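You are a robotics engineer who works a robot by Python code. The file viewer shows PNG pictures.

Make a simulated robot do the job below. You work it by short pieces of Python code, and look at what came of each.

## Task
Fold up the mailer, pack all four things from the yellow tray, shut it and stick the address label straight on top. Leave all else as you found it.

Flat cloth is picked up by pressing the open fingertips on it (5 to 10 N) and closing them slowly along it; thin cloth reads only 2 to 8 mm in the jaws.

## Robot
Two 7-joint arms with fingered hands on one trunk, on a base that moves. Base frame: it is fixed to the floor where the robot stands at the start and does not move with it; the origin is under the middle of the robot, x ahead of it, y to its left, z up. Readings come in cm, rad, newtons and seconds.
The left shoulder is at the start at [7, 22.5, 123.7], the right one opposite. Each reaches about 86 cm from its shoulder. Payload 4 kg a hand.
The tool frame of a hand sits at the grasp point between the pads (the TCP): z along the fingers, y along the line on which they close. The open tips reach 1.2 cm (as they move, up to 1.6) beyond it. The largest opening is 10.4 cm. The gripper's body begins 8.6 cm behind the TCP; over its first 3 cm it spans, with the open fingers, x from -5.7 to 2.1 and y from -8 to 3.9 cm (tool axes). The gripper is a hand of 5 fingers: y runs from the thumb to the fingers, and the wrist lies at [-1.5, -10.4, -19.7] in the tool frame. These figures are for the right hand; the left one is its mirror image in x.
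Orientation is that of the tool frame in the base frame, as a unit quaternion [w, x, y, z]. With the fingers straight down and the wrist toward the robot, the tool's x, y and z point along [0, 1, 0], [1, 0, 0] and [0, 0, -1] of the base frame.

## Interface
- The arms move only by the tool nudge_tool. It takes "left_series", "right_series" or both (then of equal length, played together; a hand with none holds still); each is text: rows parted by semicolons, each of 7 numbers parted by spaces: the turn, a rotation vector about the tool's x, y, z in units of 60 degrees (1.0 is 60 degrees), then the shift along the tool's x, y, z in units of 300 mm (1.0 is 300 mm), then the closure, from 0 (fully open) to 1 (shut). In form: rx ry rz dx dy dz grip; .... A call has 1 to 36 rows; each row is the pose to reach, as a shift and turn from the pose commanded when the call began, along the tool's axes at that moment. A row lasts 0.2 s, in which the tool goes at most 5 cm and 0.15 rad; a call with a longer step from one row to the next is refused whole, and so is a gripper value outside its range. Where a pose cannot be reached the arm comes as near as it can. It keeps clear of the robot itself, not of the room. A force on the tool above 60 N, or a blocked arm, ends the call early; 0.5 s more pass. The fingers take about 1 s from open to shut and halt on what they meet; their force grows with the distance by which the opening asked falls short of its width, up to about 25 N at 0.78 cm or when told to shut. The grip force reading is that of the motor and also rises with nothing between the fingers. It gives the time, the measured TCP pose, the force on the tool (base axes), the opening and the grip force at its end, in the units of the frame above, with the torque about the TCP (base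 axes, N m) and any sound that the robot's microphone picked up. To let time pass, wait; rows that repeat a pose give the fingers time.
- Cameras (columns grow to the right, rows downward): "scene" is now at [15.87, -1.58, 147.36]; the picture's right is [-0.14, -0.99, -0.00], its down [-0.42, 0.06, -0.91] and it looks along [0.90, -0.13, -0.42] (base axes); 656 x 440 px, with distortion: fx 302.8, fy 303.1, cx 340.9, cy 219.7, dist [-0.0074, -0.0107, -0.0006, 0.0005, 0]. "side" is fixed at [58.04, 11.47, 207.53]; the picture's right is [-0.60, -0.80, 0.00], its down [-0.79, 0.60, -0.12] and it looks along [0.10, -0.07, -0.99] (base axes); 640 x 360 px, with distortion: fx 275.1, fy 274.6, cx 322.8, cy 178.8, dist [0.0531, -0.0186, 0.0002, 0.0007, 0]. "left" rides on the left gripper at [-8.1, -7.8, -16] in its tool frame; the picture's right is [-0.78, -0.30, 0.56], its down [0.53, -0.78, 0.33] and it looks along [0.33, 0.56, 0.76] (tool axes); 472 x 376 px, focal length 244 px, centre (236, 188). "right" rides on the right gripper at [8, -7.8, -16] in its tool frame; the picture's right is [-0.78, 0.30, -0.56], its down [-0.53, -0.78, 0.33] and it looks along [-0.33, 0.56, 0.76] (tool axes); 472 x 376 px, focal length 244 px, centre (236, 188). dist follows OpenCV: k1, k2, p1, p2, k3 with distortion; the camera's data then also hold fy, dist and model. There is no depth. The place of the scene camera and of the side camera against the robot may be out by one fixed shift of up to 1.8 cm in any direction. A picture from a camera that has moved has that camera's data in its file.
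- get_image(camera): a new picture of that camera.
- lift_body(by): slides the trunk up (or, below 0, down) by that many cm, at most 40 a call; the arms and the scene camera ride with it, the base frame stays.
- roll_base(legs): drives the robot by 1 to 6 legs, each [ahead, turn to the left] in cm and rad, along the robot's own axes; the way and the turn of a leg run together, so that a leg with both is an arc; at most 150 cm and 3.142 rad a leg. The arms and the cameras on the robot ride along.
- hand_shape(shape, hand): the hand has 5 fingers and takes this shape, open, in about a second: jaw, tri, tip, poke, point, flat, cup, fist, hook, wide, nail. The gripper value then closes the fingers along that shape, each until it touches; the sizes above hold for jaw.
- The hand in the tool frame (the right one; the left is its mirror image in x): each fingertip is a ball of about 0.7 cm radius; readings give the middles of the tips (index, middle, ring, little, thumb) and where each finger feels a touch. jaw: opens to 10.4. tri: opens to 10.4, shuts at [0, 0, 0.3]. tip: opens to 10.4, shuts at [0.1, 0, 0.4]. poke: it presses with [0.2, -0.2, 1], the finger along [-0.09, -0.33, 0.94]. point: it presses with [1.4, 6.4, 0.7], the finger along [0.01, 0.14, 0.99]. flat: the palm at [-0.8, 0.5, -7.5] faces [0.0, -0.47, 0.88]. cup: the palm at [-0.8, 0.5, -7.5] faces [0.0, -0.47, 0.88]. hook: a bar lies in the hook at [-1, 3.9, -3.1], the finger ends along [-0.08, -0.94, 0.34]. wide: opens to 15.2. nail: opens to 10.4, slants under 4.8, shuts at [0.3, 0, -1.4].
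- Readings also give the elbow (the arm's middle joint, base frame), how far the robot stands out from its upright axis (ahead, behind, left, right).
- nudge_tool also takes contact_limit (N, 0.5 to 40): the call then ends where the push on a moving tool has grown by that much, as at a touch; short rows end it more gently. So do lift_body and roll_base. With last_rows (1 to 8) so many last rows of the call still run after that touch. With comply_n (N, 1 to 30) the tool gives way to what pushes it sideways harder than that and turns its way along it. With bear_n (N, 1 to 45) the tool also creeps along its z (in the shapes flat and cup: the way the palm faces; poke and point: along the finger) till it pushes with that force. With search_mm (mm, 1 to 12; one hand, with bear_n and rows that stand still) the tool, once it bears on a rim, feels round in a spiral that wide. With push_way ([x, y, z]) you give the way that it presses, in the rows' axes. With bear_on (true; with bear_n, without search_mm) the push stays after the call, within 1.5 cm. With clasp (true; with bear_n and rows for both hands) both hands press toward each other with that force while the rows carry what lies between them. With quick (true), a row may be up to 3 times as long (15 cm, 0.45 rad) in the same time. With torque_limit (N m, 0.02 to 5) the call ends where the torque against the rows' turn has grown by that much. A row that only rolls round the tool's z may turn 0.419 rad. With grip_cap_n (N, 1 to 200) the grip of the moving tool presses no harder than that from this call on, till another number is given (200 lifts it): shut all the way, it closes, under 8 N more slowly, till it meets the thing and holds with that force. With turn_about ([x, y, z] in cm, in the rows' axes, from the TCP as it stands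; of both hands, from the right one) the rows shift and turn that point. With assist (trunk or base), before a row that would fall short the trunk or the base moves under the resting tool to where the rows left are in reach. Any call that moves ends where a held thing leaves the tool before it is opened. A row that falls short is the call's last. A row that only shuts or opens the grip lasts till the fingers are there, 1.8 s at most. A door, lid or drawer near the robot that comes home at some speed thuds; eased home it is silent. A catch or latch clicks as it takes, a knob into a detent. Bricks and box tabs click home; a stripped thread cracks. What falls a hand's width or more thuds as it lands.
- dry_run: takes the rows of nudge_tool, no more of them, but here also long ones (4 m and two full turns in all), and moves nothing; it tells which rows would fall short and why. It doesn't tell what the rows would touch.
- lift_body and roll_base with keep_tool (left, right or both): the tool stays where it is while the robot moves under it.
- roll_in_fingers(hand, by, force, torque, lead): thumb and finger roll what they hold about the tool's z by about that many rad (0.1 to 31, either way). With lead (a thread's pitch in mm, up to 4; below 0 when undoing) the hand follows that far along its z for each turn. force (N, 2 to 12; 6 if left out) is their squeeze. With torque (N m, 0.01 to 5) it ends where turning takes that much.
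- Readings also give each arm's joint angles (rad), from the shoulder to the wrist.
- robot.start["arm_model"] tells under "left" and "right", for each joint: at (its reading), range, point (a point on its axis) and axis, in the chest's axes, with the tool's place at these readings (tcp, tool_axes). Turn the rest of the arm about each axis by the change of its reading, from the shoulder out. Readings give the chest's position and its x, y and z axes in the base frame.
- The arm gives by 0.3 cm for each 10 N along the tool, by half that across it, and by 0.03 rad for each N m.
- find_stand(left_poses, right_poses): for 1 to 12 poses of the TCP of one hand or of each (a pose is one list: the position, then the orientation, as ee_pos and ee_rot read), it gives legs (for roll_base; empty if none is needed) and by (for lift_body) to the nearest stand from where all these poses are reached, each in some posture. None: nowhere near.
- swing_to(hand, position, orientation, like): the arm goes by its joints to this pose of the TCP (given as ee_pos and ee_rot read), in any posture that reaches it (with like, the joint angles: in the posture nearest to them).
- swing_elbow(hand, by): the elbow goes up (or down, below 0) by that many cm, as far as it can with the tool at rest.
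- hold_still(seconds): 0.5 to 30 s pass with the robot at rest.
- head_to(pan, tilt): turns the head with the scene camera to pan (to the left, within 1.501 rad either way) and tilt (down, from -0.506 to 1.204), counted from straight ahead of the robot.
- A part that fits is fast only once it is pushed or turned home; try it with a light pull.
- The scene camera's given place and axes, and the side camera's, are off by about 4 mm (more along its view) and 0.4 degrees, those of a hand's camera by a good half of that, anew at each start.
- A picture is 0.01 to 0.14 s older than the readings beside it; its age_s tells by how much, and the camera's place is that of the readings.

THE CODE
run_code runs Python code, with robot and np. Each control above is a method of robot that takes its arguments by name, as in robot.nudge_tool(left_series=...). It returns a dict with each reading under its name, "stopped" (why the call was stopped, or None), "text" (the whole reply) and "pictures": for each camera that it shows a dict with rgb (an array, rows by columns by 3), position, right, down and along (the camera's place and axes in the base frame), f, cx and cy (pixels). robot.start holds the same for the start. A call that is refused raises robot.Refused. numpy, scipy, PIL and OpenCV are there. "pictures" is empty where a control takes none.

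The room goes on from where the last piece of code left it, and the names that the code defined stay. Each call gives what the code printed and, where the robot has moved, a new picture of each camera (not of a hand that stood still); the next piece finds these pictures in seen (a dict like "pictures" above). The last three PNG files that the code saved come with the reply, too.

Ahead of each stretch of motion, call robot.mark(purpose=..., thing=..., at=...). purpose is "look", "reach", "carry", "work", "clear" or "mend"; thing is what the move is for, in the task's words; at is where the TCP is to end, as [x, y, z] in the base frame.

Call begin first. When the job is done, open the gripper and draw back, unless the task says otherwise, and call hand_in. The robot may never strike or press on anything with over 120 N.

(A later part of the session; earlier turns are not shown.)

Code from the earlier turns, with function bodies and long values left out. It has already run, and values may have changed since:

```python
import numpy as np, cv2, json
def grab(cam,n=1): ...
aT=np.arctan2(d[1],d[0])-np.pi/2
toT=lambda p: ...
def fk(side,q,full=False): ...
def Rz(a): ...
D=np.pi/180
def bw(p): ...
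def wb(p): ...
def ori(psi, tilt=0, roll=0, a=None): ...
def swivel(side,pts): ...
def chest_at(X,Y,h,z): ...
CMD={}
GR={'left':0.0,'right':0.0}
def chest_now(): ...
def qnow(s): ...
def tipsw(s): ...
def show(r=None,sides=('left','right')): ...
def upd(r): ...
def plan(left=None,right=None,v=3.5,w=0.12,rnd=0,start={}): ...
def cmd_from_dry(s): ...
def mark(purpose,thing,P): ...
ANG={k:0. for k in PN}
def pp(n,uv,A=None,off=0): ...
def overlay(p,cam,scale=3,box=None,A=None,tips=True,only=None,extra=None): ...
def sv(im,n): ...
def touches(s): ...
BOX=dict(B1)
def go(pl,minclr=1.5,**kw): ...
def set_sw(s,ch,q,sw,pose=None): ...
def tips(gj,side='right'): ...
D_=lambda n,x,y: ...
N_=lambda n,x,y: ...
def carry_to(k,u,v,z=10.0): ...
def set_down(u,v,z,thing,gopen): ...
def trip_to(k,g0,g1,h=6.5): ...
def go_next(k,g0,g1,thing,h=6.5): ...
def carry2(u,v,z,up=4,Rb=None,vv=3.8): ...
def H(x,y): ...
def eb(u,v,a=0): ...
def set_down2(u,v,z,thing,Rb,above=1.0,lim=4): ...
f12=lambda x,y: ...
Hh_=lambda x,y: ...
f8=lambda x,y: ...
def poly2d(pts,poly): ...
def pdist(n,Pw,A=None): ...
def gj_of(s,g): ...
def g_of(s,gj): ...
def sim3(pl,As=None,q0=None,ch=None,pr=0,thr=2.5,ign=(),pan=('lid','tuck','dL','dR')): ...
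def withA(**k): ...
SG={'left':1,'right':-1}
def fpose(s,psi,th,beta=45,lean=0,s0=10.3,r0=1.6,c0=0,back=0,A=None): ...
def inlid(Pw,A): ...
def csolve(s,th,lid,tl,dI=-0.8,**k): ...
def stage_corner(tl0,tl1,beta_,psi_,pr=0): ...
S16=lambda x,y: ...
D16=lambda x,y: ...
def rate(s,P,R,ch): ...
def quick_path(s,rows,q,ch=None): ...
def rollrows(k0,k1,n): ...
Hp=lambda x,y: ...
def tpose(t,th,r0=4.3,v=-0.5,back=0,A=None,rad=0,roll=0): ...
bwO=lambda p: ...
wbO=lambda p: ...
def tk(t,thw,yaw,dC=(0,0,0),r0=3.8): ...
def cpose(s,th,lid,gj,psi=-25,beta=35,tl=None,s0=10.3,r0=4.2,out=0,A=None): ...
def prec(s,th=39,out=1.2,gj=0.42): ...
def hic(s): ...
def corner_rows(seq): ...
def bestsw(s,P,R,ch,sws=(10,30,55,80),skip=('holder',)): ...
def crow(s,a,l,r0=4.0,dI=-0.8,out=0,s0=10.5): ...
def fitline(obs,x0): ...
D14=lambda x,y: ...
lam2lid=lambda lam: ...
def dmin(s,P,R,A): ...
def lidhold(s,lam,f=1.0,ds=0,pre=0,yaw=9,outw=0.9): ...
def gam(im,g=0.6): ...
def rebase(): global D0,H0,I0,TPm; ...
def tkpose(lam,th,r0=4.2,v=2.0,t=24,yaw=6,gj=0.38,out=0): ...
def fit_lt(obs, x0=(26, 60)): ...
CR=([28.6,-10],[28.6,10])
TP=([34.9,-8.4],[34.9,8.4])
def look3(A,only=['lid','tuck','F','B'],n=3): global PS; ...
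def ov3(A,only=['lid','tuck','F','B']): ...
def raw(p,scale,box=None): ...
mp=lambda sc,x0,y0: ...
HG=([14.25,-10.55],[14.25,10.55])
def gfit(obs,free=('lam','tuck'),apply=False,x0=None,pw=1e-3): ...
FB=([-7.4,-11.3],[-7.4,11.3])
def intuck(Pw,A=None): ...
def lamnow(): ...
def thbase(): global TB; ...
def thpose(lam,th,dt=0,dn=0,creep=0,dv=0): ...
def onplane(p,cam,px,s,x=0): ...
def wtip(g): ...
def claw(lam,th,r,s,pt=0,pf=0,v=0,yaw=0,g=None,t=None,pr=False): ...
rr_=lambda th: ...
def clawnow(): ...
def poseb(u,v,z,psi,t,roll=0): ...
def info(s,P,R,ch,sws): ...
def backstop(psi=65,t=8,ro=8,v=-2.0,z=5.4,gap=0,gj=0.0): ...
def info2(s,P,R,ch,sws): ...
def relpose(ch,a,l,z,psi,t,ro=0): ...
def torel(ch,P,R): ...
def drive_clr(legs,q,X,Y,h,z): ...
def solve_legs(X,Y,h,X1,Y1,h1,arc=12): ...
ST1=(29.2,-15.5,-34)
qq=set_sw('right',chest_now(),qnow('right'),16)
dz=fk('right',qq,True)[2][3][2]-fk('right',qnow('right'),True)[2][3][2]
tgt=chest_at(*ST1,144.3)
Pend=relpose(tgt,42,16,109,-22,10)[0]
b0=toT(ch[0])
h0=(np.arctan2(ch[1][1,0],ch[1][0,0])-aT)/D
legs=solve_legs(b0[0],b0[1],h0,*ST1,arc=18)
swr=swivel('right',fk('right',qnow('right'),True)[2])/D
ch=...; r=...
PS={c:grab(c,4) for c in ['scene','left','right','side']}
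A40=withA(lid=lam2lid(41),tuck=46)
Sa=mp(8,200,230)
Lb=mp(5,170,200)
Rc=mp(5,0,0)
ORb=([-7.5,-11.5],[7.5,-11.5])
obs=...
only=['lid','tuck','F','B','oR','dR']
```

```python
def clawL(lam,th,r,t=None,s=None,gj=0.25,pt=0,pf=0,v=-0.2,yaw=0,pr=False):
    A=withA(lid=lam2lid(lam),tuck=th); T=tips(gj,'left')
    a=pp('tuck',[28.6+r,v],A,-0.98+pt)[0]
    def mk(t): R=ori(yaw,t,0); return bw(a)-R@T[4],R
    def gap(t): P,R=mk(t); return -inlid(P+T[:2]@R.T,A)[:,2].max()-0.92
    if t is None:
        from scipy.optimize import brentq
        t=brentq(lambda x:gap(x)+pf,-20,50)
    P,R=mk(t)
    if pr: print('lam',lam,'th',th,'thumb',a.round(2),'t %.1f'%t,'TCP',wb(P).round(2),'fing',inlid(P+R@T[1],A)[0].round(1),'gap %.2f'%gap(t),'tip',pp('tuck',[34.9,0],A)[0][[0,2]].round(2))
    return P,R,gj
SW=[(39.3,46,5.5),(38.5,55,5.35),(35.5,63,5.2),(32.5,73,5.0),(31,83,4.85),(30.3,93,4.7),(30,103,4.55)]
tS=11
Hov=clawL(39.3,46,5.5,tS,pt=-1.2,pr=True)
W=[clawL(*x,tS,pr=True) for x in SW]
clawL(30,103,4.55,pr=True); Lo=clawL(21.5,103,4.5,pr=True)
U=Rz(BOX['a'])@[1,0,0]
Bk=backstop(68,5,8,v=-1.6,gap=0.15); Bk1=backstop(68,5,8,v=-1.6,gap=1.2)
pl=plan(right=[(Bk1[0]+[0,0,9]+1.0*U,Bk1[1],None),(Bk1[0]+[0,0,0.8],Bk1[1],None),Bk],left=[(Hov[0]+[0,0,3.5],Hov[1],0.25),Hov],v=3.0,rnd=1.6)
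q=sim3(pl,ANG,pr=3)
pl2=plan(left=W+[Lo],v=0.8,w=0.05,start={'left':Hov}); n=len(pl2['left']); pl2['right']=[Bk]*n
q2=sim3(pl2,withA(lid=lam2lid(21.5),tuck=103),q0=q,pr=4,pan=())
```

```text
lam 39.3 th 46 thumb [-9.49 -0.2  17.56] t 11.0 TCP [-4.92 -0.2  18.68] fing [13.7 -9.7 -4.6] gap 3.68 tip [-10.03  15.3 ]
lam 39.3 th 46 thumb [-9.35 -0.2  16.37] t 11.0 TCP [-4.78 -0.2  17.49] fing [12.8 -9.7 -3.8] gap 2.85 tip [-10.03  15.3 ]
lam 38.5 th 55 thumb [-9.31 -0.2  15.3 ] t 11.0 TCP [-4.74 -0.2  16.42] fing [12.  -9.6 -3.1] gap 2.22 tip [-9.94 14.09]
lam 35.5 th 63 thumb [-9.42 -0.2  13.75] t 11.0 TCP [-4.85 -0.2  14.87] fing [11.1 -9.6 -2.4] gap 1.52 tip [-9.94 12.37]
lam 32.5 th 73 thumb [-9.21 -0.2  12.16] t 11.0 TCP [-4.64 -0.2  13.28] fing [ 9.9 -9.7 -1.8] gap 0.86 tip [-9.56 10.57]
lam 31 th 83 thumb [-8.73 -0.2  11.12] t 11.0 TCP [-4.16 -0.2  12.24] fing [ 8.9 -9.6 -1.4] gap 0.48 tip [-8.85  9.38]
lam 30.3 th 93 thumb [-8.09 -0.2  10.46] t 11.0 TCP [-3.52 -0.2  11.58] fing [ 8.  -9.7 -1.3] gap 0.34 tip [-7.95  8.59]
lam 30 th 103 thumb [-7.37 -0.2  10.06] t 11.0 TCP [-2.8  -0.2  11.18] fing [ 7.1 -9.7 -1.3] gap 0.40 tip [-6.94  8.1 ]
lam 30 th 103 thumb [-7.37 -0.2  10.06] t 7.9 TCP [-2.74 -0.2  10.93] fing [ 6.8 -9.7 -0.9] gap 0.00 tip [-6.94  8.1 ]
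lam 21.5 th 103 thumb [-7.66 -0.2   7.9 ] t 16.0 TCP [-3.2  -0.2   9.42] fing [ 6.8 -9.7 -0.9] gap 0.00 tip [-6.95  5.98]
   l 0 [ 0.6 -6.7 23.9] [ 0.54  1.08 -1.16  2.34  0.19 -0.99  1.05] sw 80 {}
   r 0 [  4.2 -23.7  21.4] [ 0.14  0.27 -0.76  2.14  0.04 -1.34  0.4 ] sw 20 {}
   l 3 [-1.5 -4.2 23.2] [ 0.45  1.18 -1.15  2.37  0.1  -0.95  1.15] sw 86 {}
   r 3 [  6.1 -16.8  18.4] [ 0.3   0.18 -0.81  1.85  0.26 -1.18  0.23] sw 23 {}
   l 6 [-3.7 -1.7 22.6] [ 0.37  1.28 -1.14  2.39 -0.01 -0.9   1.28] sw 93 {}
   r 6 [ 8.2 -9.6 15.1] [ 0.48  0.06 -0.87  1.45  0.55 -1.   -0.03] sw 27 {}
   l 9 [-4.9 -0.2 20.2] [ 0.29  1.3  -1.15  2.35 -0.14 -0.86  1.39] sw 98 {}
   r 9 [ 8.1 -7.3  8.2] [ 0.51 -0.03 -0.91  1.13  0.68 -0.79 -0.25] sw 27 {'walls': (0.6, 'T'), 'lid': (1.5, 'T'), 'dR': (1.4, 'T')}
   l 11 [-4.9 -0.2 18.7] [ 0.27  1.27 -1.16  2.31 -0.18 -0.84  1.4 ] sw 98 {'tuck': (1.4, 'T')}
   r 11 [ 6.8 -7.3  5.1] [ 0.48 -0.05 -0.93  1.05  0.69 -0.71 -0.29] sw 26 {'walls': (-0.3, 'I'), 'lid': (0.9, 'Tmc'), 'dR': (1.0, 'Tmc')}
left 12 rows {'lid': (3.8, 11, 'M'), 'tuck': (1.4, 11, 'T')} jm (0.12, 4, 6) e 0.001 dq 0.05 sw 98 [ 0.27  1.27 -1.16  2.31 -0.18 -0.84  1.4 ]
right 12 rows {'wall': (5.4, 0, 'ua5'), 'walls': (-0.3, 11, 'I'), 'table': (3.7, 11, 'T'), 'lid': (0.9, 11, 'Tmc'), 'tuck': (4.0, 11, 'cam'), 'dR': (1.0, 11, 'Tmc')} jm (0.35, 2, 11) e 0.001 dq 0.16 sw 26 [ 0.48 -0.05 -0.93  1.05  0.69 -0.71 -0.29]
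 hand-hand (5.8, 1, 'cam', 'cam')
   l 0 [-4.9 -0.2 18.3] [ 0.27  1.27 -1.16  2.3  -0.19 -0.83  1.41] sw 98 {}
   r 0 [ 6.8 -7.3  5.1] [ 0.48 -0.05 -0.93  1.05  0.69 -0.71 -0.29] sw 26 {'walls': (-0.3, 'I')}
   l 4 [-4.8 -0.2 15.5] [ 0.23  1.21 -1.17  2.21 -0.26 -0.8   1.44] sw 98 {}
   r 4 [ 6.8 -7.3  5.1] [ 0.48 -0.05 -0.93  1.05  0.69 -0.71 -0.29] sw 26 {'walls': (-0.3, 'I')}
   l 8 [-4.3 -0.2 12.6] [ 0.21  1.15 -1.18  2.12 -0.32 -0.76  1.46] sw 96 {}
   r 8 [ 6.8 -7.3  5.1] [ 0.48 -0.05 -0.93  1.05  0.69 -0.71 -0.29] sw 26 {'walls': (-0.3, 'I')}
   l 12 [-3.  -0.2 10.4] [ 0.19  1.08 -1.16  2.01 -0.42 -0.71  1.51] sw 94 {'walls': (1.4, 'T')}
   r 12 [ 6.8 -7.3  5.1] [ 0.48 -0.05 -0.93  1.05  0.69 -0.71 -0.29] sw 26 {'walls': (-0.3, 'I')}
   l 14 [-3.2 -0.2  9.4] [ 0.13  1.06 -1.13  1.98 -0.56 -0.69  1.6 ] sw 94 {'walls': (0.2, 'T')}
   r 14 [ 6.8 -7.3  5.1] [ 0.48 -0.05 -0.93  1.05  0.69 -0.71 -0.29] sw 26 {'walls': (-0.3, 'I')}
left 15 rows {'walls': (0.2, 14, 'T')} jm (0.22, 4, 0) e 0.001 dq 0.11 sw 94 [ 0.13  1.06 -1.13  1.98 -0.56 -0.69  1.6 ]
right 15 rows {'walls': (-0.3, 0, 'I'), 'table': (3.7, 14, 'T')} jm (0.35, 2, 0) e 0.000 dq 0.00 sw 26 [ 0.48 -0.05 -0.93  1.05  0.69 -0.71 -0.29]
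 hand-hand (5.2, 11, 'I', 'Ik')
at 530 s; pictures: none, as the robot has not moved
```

```python
V=Rz(BOX['a'])@[0,1,0]
pl=plan(right=[(Bk1[0]+[0,0,9]+1.0*U-1.2*V,Bk1[1],None),(Bk1[0]+[0,0,0.8]-0.7*V,Bk1[1],None),Bk],left=[(Hov[0]+[0,0,1.8]+0.3*U,Hov[1],0.25),Hov],v=2.8,rnd=1.6)
q=sim3(pl,ANG)
mark('reach','back wall and tuck flap of the mailer',Bk[0])
r=go(pl,2.0)
print(touches('right'),touches('left'))
print(wb(tipsw('right')).round(2),intuck(tipsw('left')[4]))
def ov3(A,only=['lid','tuck','F','B','oR']):
    sv(overlay(PS['scene'],'scene',7,(200,220,360,345),A=A,only=only),'a.png')
    sv(overlay(PS['left'],'left',2.5,None,A=A,only=only),'b.png')
    sv(overlay(PS['right'],'right',2.5,None,A=A,only=only),'c.png')
look3(ANG,['lid','tuck','F','B','oR'],2)
```

```text
left 12 rows {'lid': (3.8, 11, 'M'), 'tuck': (1.4, 11, 'T')} jm (0.16, 4, 7) e 0.001 dq 0.04 sw 98 [ 0.26  1.27 -1.15  2.31 -0.18 -0.84  1.4 ]
right 12 rows {'wall': (5.4, 0, 'ua5'), 'walls': (-0.3, 11, 'I'), 'table': (3.7, 11, 'T'), 'lid': (0.9, 11, 'Tmc'), 'tuck': (4.0, 11, 'cam'), 'dR': (1.0, 11, 'Tmc')} jm (0.35, 2, 11) e 0.001 dq 0.15 sw 26 [ 0.48 -0.05 -0.93  1.05  0.69 -0.71 -0.29]
 hand-hand (5.8, 1, 'cam', 'cam')
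 pred left 12 rows clr (12.4, 'board', 0) jm (0.16, 4, 7) ikerr 0.001 sw 98
 pred right 12 rows clr (5.4, 'wall', 0) jm (0.35, 2, 11) ikerr 0.001 sw 26
 dry: every row is in reach
t 534.3 stopped: None chest z 144.31
   right_touch : [[1.31, 5.04, -1.26], None, None, None, [0.41, -4.71, -2.18]]
   left joints allow a turn about the tool's z of : [0.524, -1.396]
   right joints allow a turn about the tool's z of : [0.349, -0.873]
  left box [-4.95 -0.16 18.66] err [-0.03  0.04 -0.02] rot 0.006 F [ 0.85 -0.12  0.3 ] w 8.01 gf 0.0 sw 98 clr 12.6 board q [ 0.24  1.27 -1.13  2.31 -0.2  -0.83  1.4 ]
  right box [ 6.87 -7.44  5.17] err [ 0.07 -0.13  0.07] rot 0.006 F [ 0.45 -0.21  1.  ] w 9.68 gf 0.0 sw 29 clr 10.8 wall q [ 0.5  -0.03 -0.98  1.06  0.7  -0.69 -0.24]
[([1.31, 5.04, -1.26], [7.7, -2.48, 7.02]), None, None, None, ([0.41, -4.71, -2.18], [4.92, -11.91, 6.98])] None
[[  8.46  -1.7    5.42]
 [ 10.06  -2.29   5.09]
 [ 11.65  -2.89   5.29]
 [ 13.2   -4.04   7.03]
 [  4.57 -12.86   4.45]] [ 5.51 -0.22 -2.11]
at 535 s; pictures: scene, right, left, side, a.png, b.png, c.png
```

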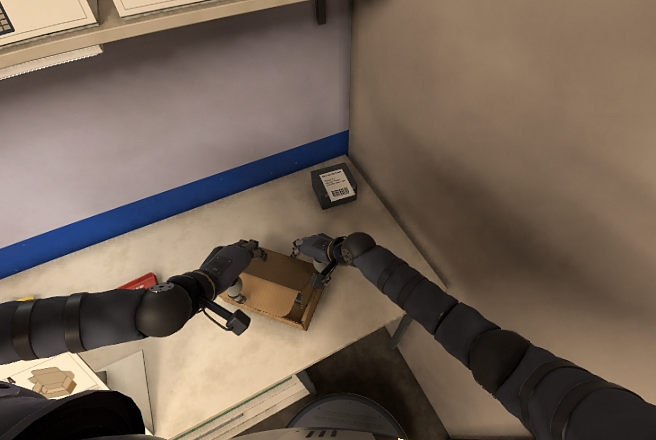

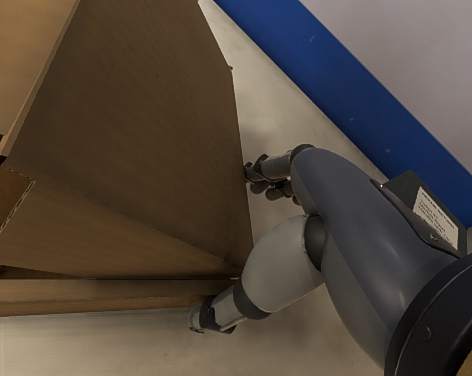

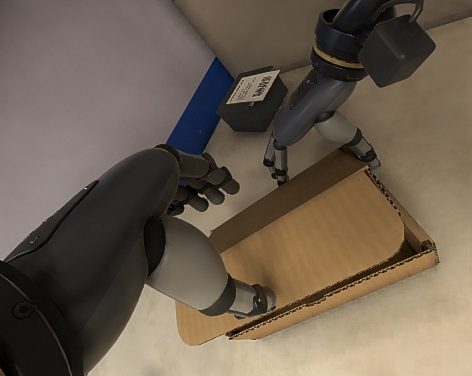

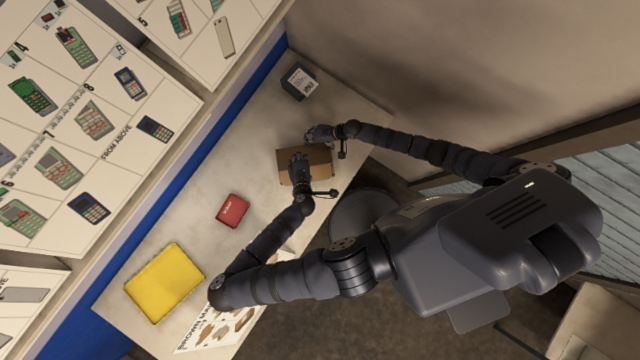

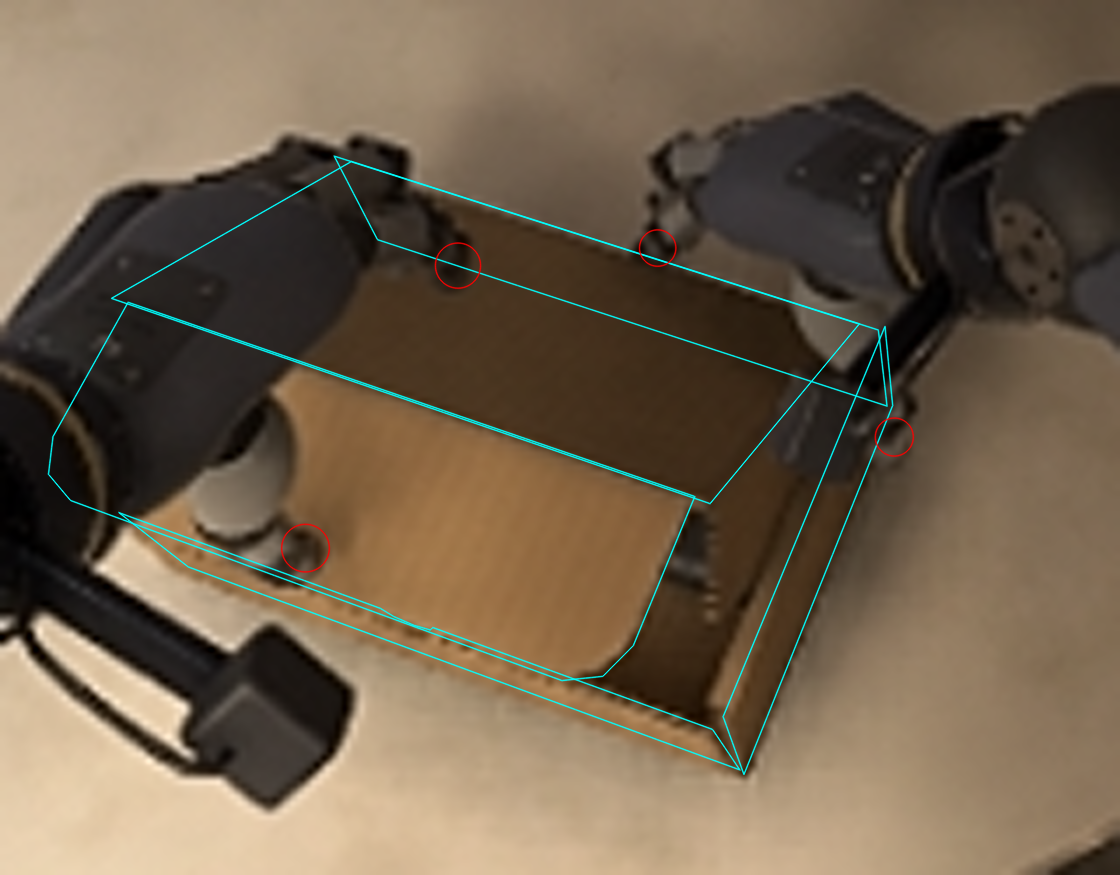

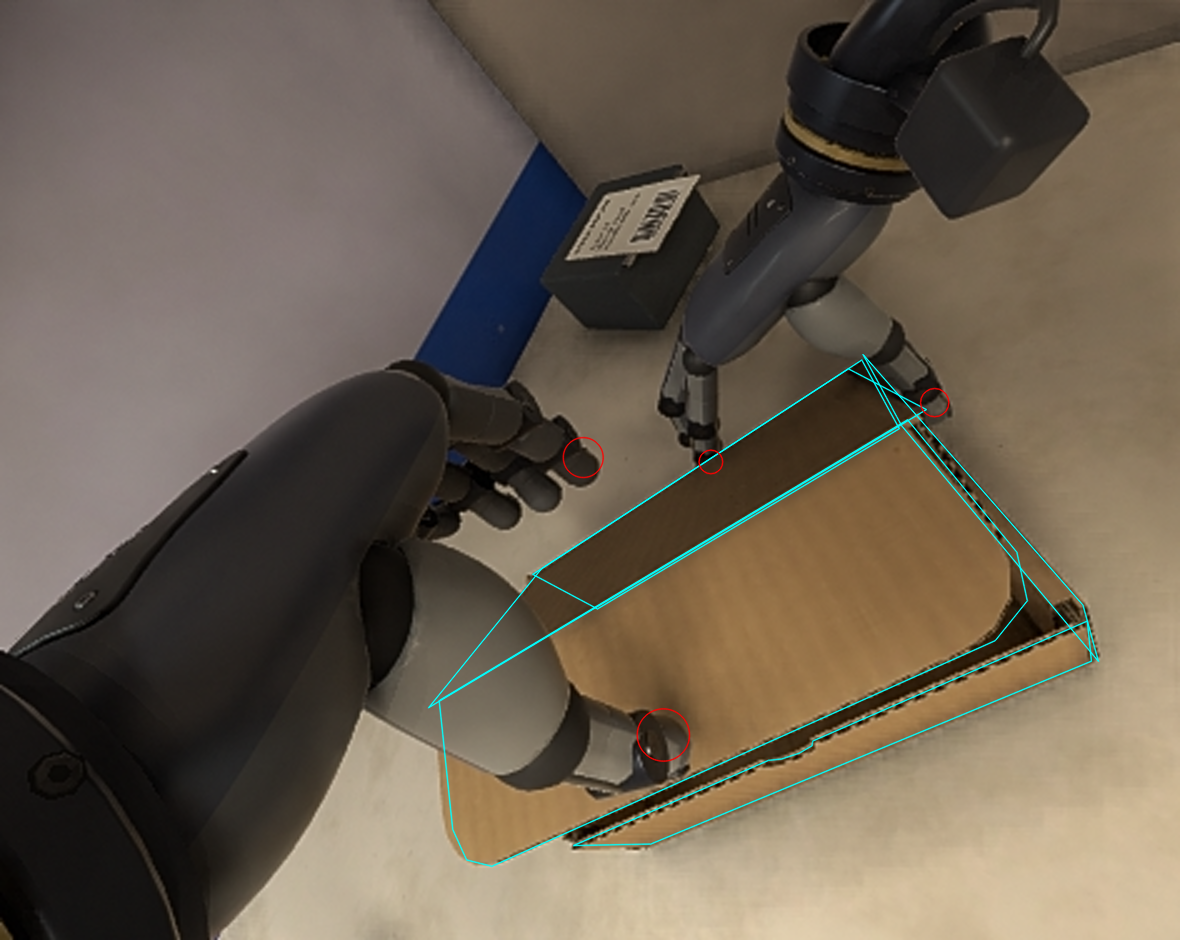

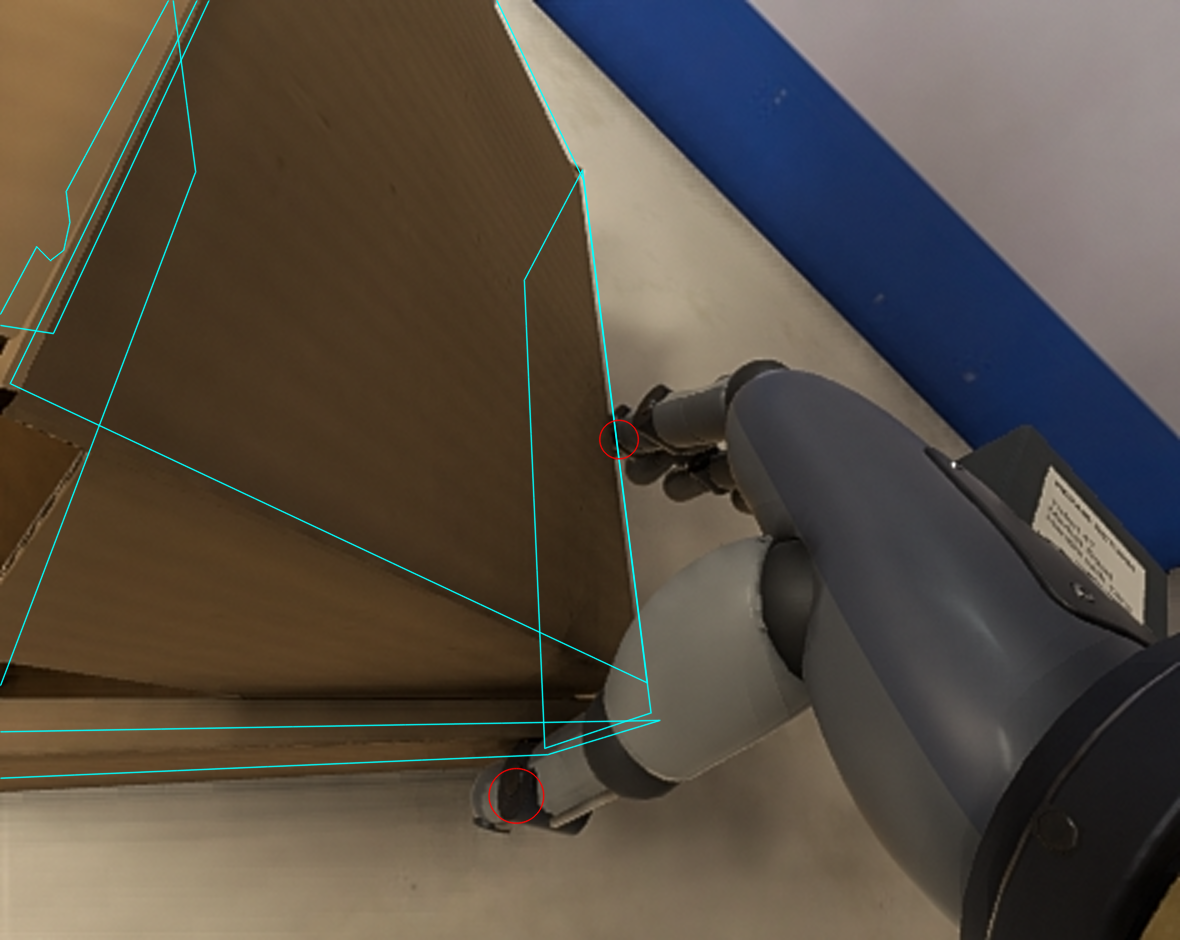

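```python
PT=[0,0.05,0.1,0.15,0.22,0.3,0.35]
W=[clawL(*x,tS,pt=p) for x,p in zip(SW,PT)]
a=plan(left=W[:6],v=0.8,w=0.05); n=len(a['left'])
Pr,Rr=CMD['right']
a['right']=[(Pr-U*0.25*max(0,(i+1-0.3*n)/(0.7*n)),Rr,GR['right']) for i in range(n)]
mark('work','tuck flap of the mailer',W[5][0])
r=go(a,2.0)
print(touches('right'),touches('left'))
A=withA(lid=lam2lid(30.3),tuck=93)
look3(A,['lid','tuck','F','B','oR'],2)
```

```text
pred left 12 rows clr (8.2, 'board', 11) jm (0.21, 4, 0) ikerr 0.000 sw 94
 pred right 12 rows clr (10.8, 'wall', 7) jm (0.37, 2, 0) ikerr 0.001 sw 29
 dry: every row is in reach
t 537.9 stopped: None chest z 144.28
   left_touch : [None, None, None, None, [0.1, -4.37, 0.55]]
   right_touch : [[1.13, 5.16, -1.22], None, None, None, None]
   left joints allow a turn about the tool's z of : [1.222, -2.269]
   right joints allow a turn about the tool's z of : [0.349, -0.873]
  left box [-3.31 -0.34 11.54] err [-0.06 -0.14  0.1 ] rot 0.004 F [-3.94  0.19  2.  ] w 7.76 gf 0.0 sw 94 clr 8.3 board q [ 0.23  1.11 -1.19  2.07 -0.31 -0.75  1.45]
  right box [ 6.6  -7.44  5.06] err [ 0.05 -0.13 -0.04] rot 0.004 F [ 2.31 -1.61 -0.1 ] w 10.47 gf 0.0 sw 29 clr 10.8 wall q [ 0.49 -0.02 -0.98  1.06  0.7  -0.69 -0.24]
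[([1.13, 5.16, -1.22], [7.62, -2.42, 6.86]), None, None, None, None] [None, None, None, None, ([0.1, -4.37, 0.55], [-7.5, -0.24, 10.18])]
at 538 s; pictures: scene, left, side, a.png, b.png, c.png
```

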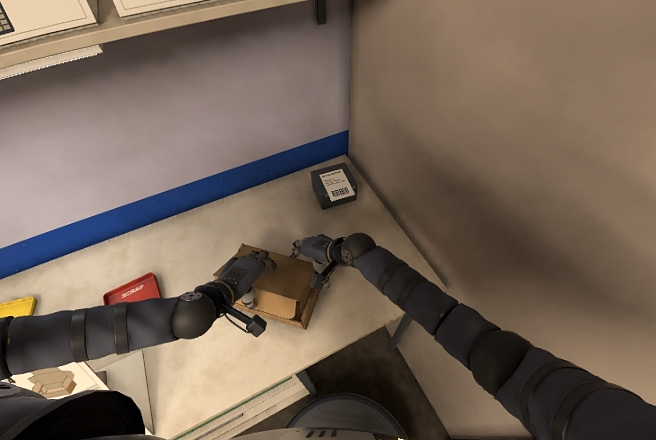

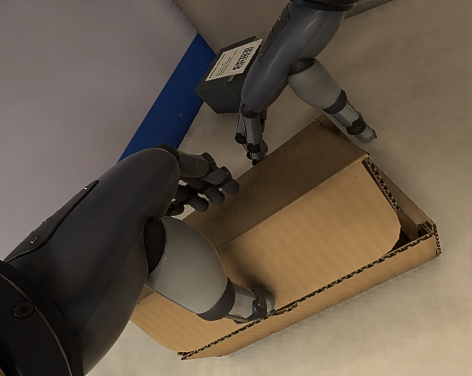

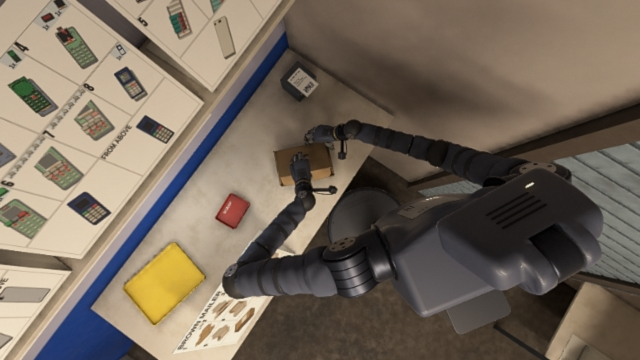

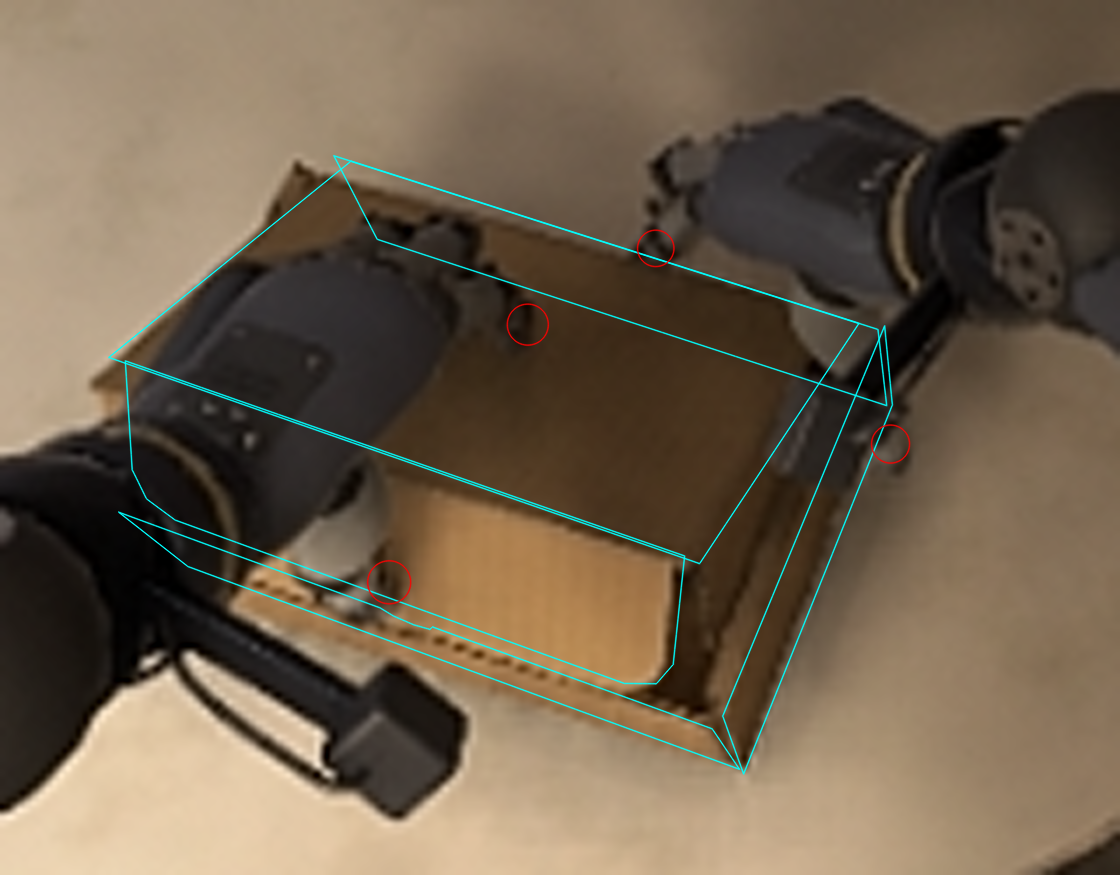

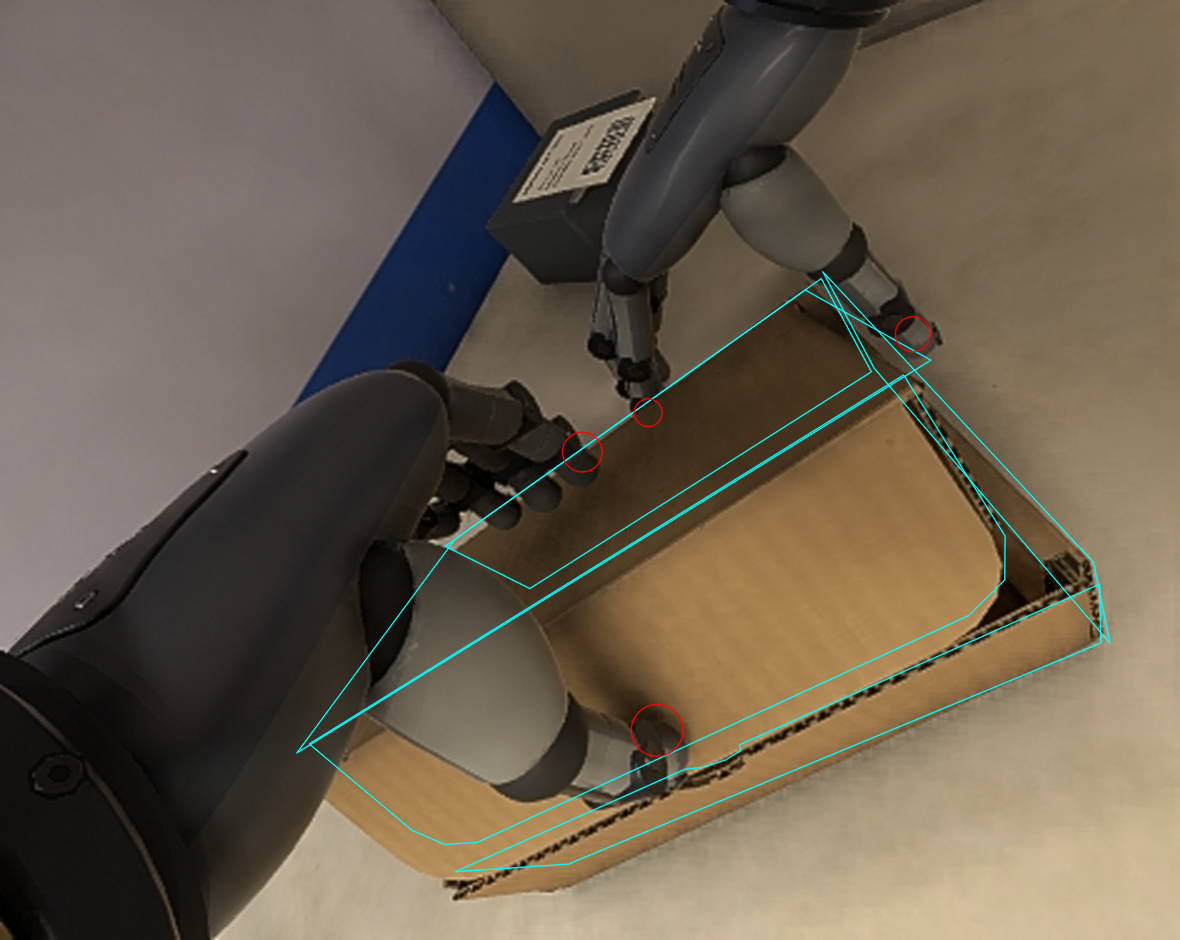

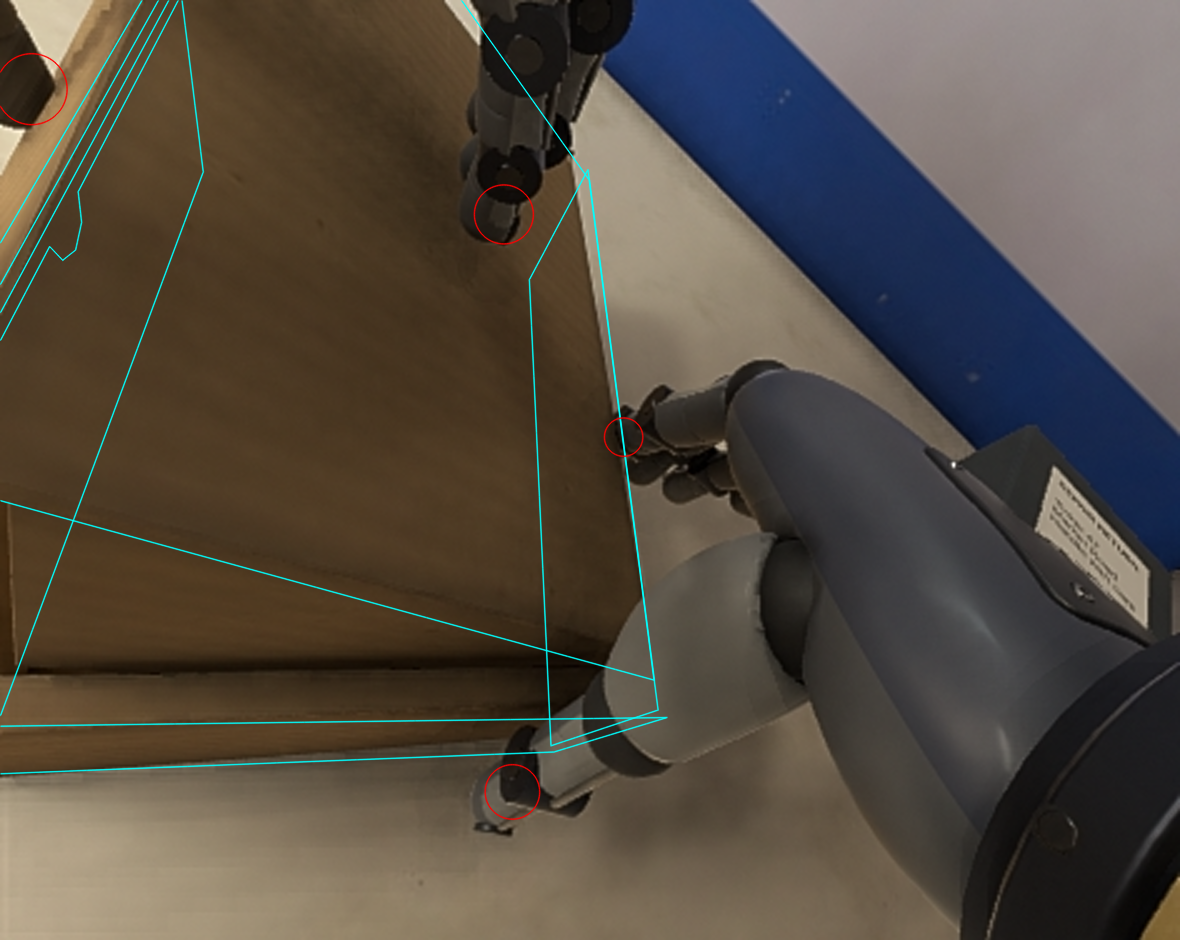

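```python
S7=mp(7,200,220)
FT=([-14.2,-11.3],[-14.2,11.3])
sv(raw(PS['left'],4,(120,90,472,376)),'b.png')
obs=[('scene','oL',[7.5,18.45],S7(297,162)),('scene','lid',HG,S7(560,238)),('scene','lid',HG,S7(750,298)),('scene','oR',[-7.5,-11.5],S7(741,770)),('scene','lid',CR,S7(500,512)),('scene','lid',CR,S7(650,560)),('scene','lid',[28.7,10.55],S7(91,383)),('scene','F',FB,S7(560,714)),
     ('left','lid',HG,Hp(740,335)),('left','lid',CR,Hp(650,562)),('left','lid',CR,Hp(850,432)),('left','F',[-14.2,11.3],Hp(447,884)),('left','F',[-14.2,-11.3],Hp(1088,587)),('left','oR',[-7.5,-11.5],Hp(1102,634)),('left','tuck',TP,Hp(900,668)),('left','tuck',TP,Hp(760,738)),('left','F',FB,Hp(800,779)),
     ('right','lid',HG,Hp(585,230)),('right','lid',HG,Hp(632,570)),('right','oR',ORb,Hp(100,770)),('right','oR',ORb,Hp(450,740)),('right','lid',CR,Hp(60,100))]
x=gfit(obs,x0=[28,94],apply=True)
print('thumb in tuck',intuck(tipsw('left')[4]),'tip',pp('tuck',[34.9,0]),inlid(tipsw('left'),ANG).round(2),'F top',pp('F',[-14.2,5]))
sv(overlay(PS['left'],'left',4,(120,90,472,376),only=['lid','tuck','F','oR']),'c.png')
```

```text
du dv yaw [-0.38  0.46  1.95] {'lam': np.float64(28.0), 'tuck': np.float64(93.5)} res [ 0.6 -0.4 -0.4 -1.2  0.   0.3 -0.2 -0.3 -0.3  0.3  0.  -0.2  0.   0.3  1.1  3.4  1.3  0.9  0.8  1.8  0.1 -0.1  0.7 -0.2 -1.7  1.5  0.1 -4.6]
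T [ 77.5 -19.8  85. ] alpha -44.6
thumb in tuck [ 3.94 -0.45 -0.61] tip [[-7.96  0.    7.95]] [[  7.39  -8.99  -1.81]
 [  7.32 -10.22  -1.84]
 [  7.5   -8.77  -2.27]
 [  8.22  -7.1   -3.4 ]
 [ 14.72 -10.1    3.97]] F top [[-7.96  5.    6.88]]
at 538 s; pictures: b.png, c.png
```

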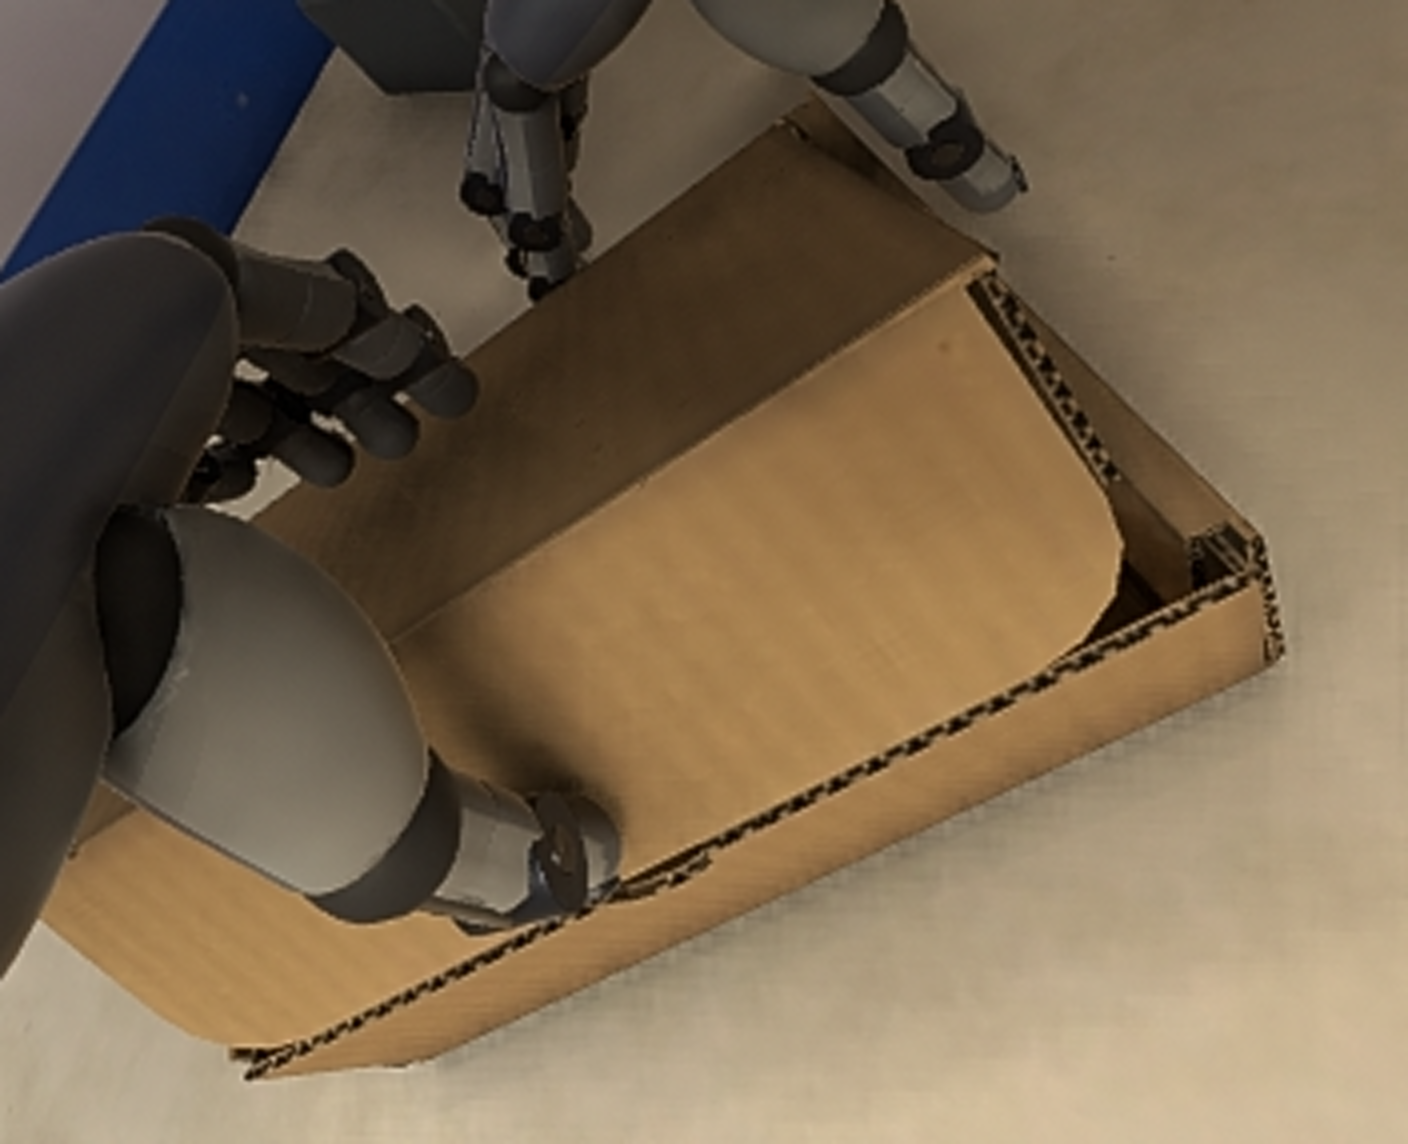

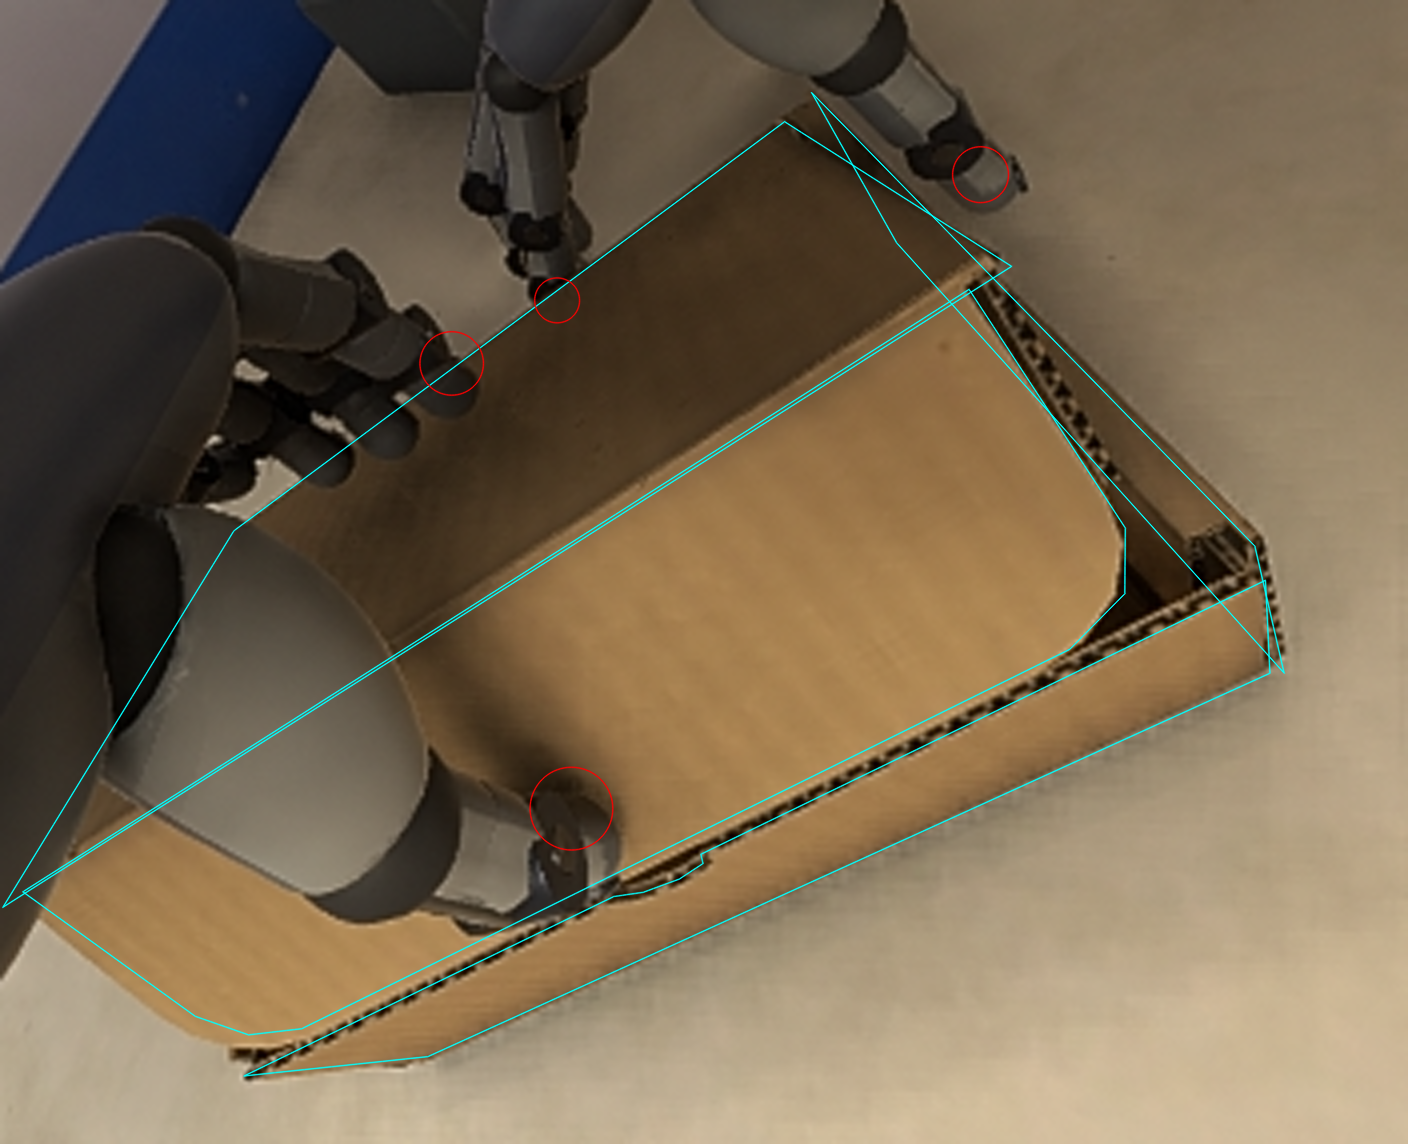

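```python
def leftnow():
    P,R=CMD['left']; a=intuck(P+R@tips(GR['left'],'left')[4]); Rb=Rz(BOX['a']).T@R; yaw=np.arctan2(Rb[1,1],Rb[0,1])/D; t=np.arcsin(Rb[2,1])/D
    print('cmd thumb',a,'yaw %.2f t %.1f'%(yaw,t)); return a,yaw,t
a,yaw,t_=leftnow(); U=Rz(BOX['a'])@[1,0,0]; l0=lamnow()
kw=dict(v=a[1],yaw=yaw)
clawL(l0,ANG['tuck'],a[0],t_,pt=a[2]+0.98,pr=True,**kw); print(wb(CMD['left'][0]))
W=[clawL(l0+0.2,99,a[0]-0.1,9,pt=a[2]+0.98+0.03,pr=True,**kw),clawL(l0+0.2,104.5,a[0]-0.2,7,pt=a[2]+0.98+0.06,pr=True,**kw)]
pl=plan(left=W,v=0.3,w=0.025); n=len(pl['left']); Pr,Rr=CMD['right']
mark('work','tuck flap of the mailer',W[-1][0])
r=go(pl,2.0)
print(touches('right'),touches('left'))
A=withA(lid=lam2lid(l0),tuck=104)
look3(A,['lid','tuck','F','B','oR'],2)
sv(raw(PS['left'],4,(120,90,472,376)),'b.png')
```

```text
cmd thumb [ 3.93 -0.41 -0.53] yaw -1.95 t 11.0
lam 27.96911757161817 th 93.45599814062267 thumb [-7.46 -0.41 10.32] t 11.0 TCP [-2.89 -0.57 11.44] fing [  7.3 -10.2  -1.8] gap 0.85 tip [-7.96  7.95]
[-2.89 -0.56 11.44]
lam 28.16911757161817 th 99 thumb [-7.05 -0.41 10.27] t 9.0 TCP [-2.45 -0.57 11.23] fing [  6.7 -10.2  -1.6] gap 0.71 tip [-7.39  7.77]
lam 28.16911757161817 th 104.5 thumb [-6.66 -0.41 10.21] t 7.0 TCP [-2.03 -0.57 11.01] fing [  6.1 -10.2  -1.5] gap 0.58 tip [-6.81  7.6 ]
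 pred left 4 rows clr (8.3, 'board', 1) jm (0.45, 4, 0) ikerr 0.000 sw 92
 dry: every row is in reach
t 539.2 stopped: None chest z 144.28
   left_touch : [None, None, None, None, [0.02, -4.11, 0.57]]
   right_touch : [[1.22, 5.22, -1.35], None, None, None, None]
   left joints allow a turn about the tool's z of : [1.047, -2.269]
  left box [-2.08 -0.59 10.96] err [-0.06 -0.03 -0.05] rot 0.012 F [-4.6   0.78  0.9 ] w 7.82 gf 0.1 sw 92 clr 8.4 board q [ 0.32  1.09 -1.22  2.04 -0.13 -0.77  1.33]
  right box [ 6.83 -8.15  4.97] err [ 0.17 -0.15 -0.13] rot 0.007 F [ 3.47 -1.43  0.6 ] w 10.6 gf 0.0 sw 29 clr 10.8 wall q [ 0.49 -0.02 -0.98  1.06  0.7  -0.69 -0.24]
[([1.22, 5.22, -1.35], [7.99, -3.1, 6.9]), None, None, None, None] [None, None, None, None, ([0.02, -4.11, 0.57], [-6.1, -0.45, 9.94])]
at 539 s; pictures: scene, left, side, a.png, c.png, b.png
```

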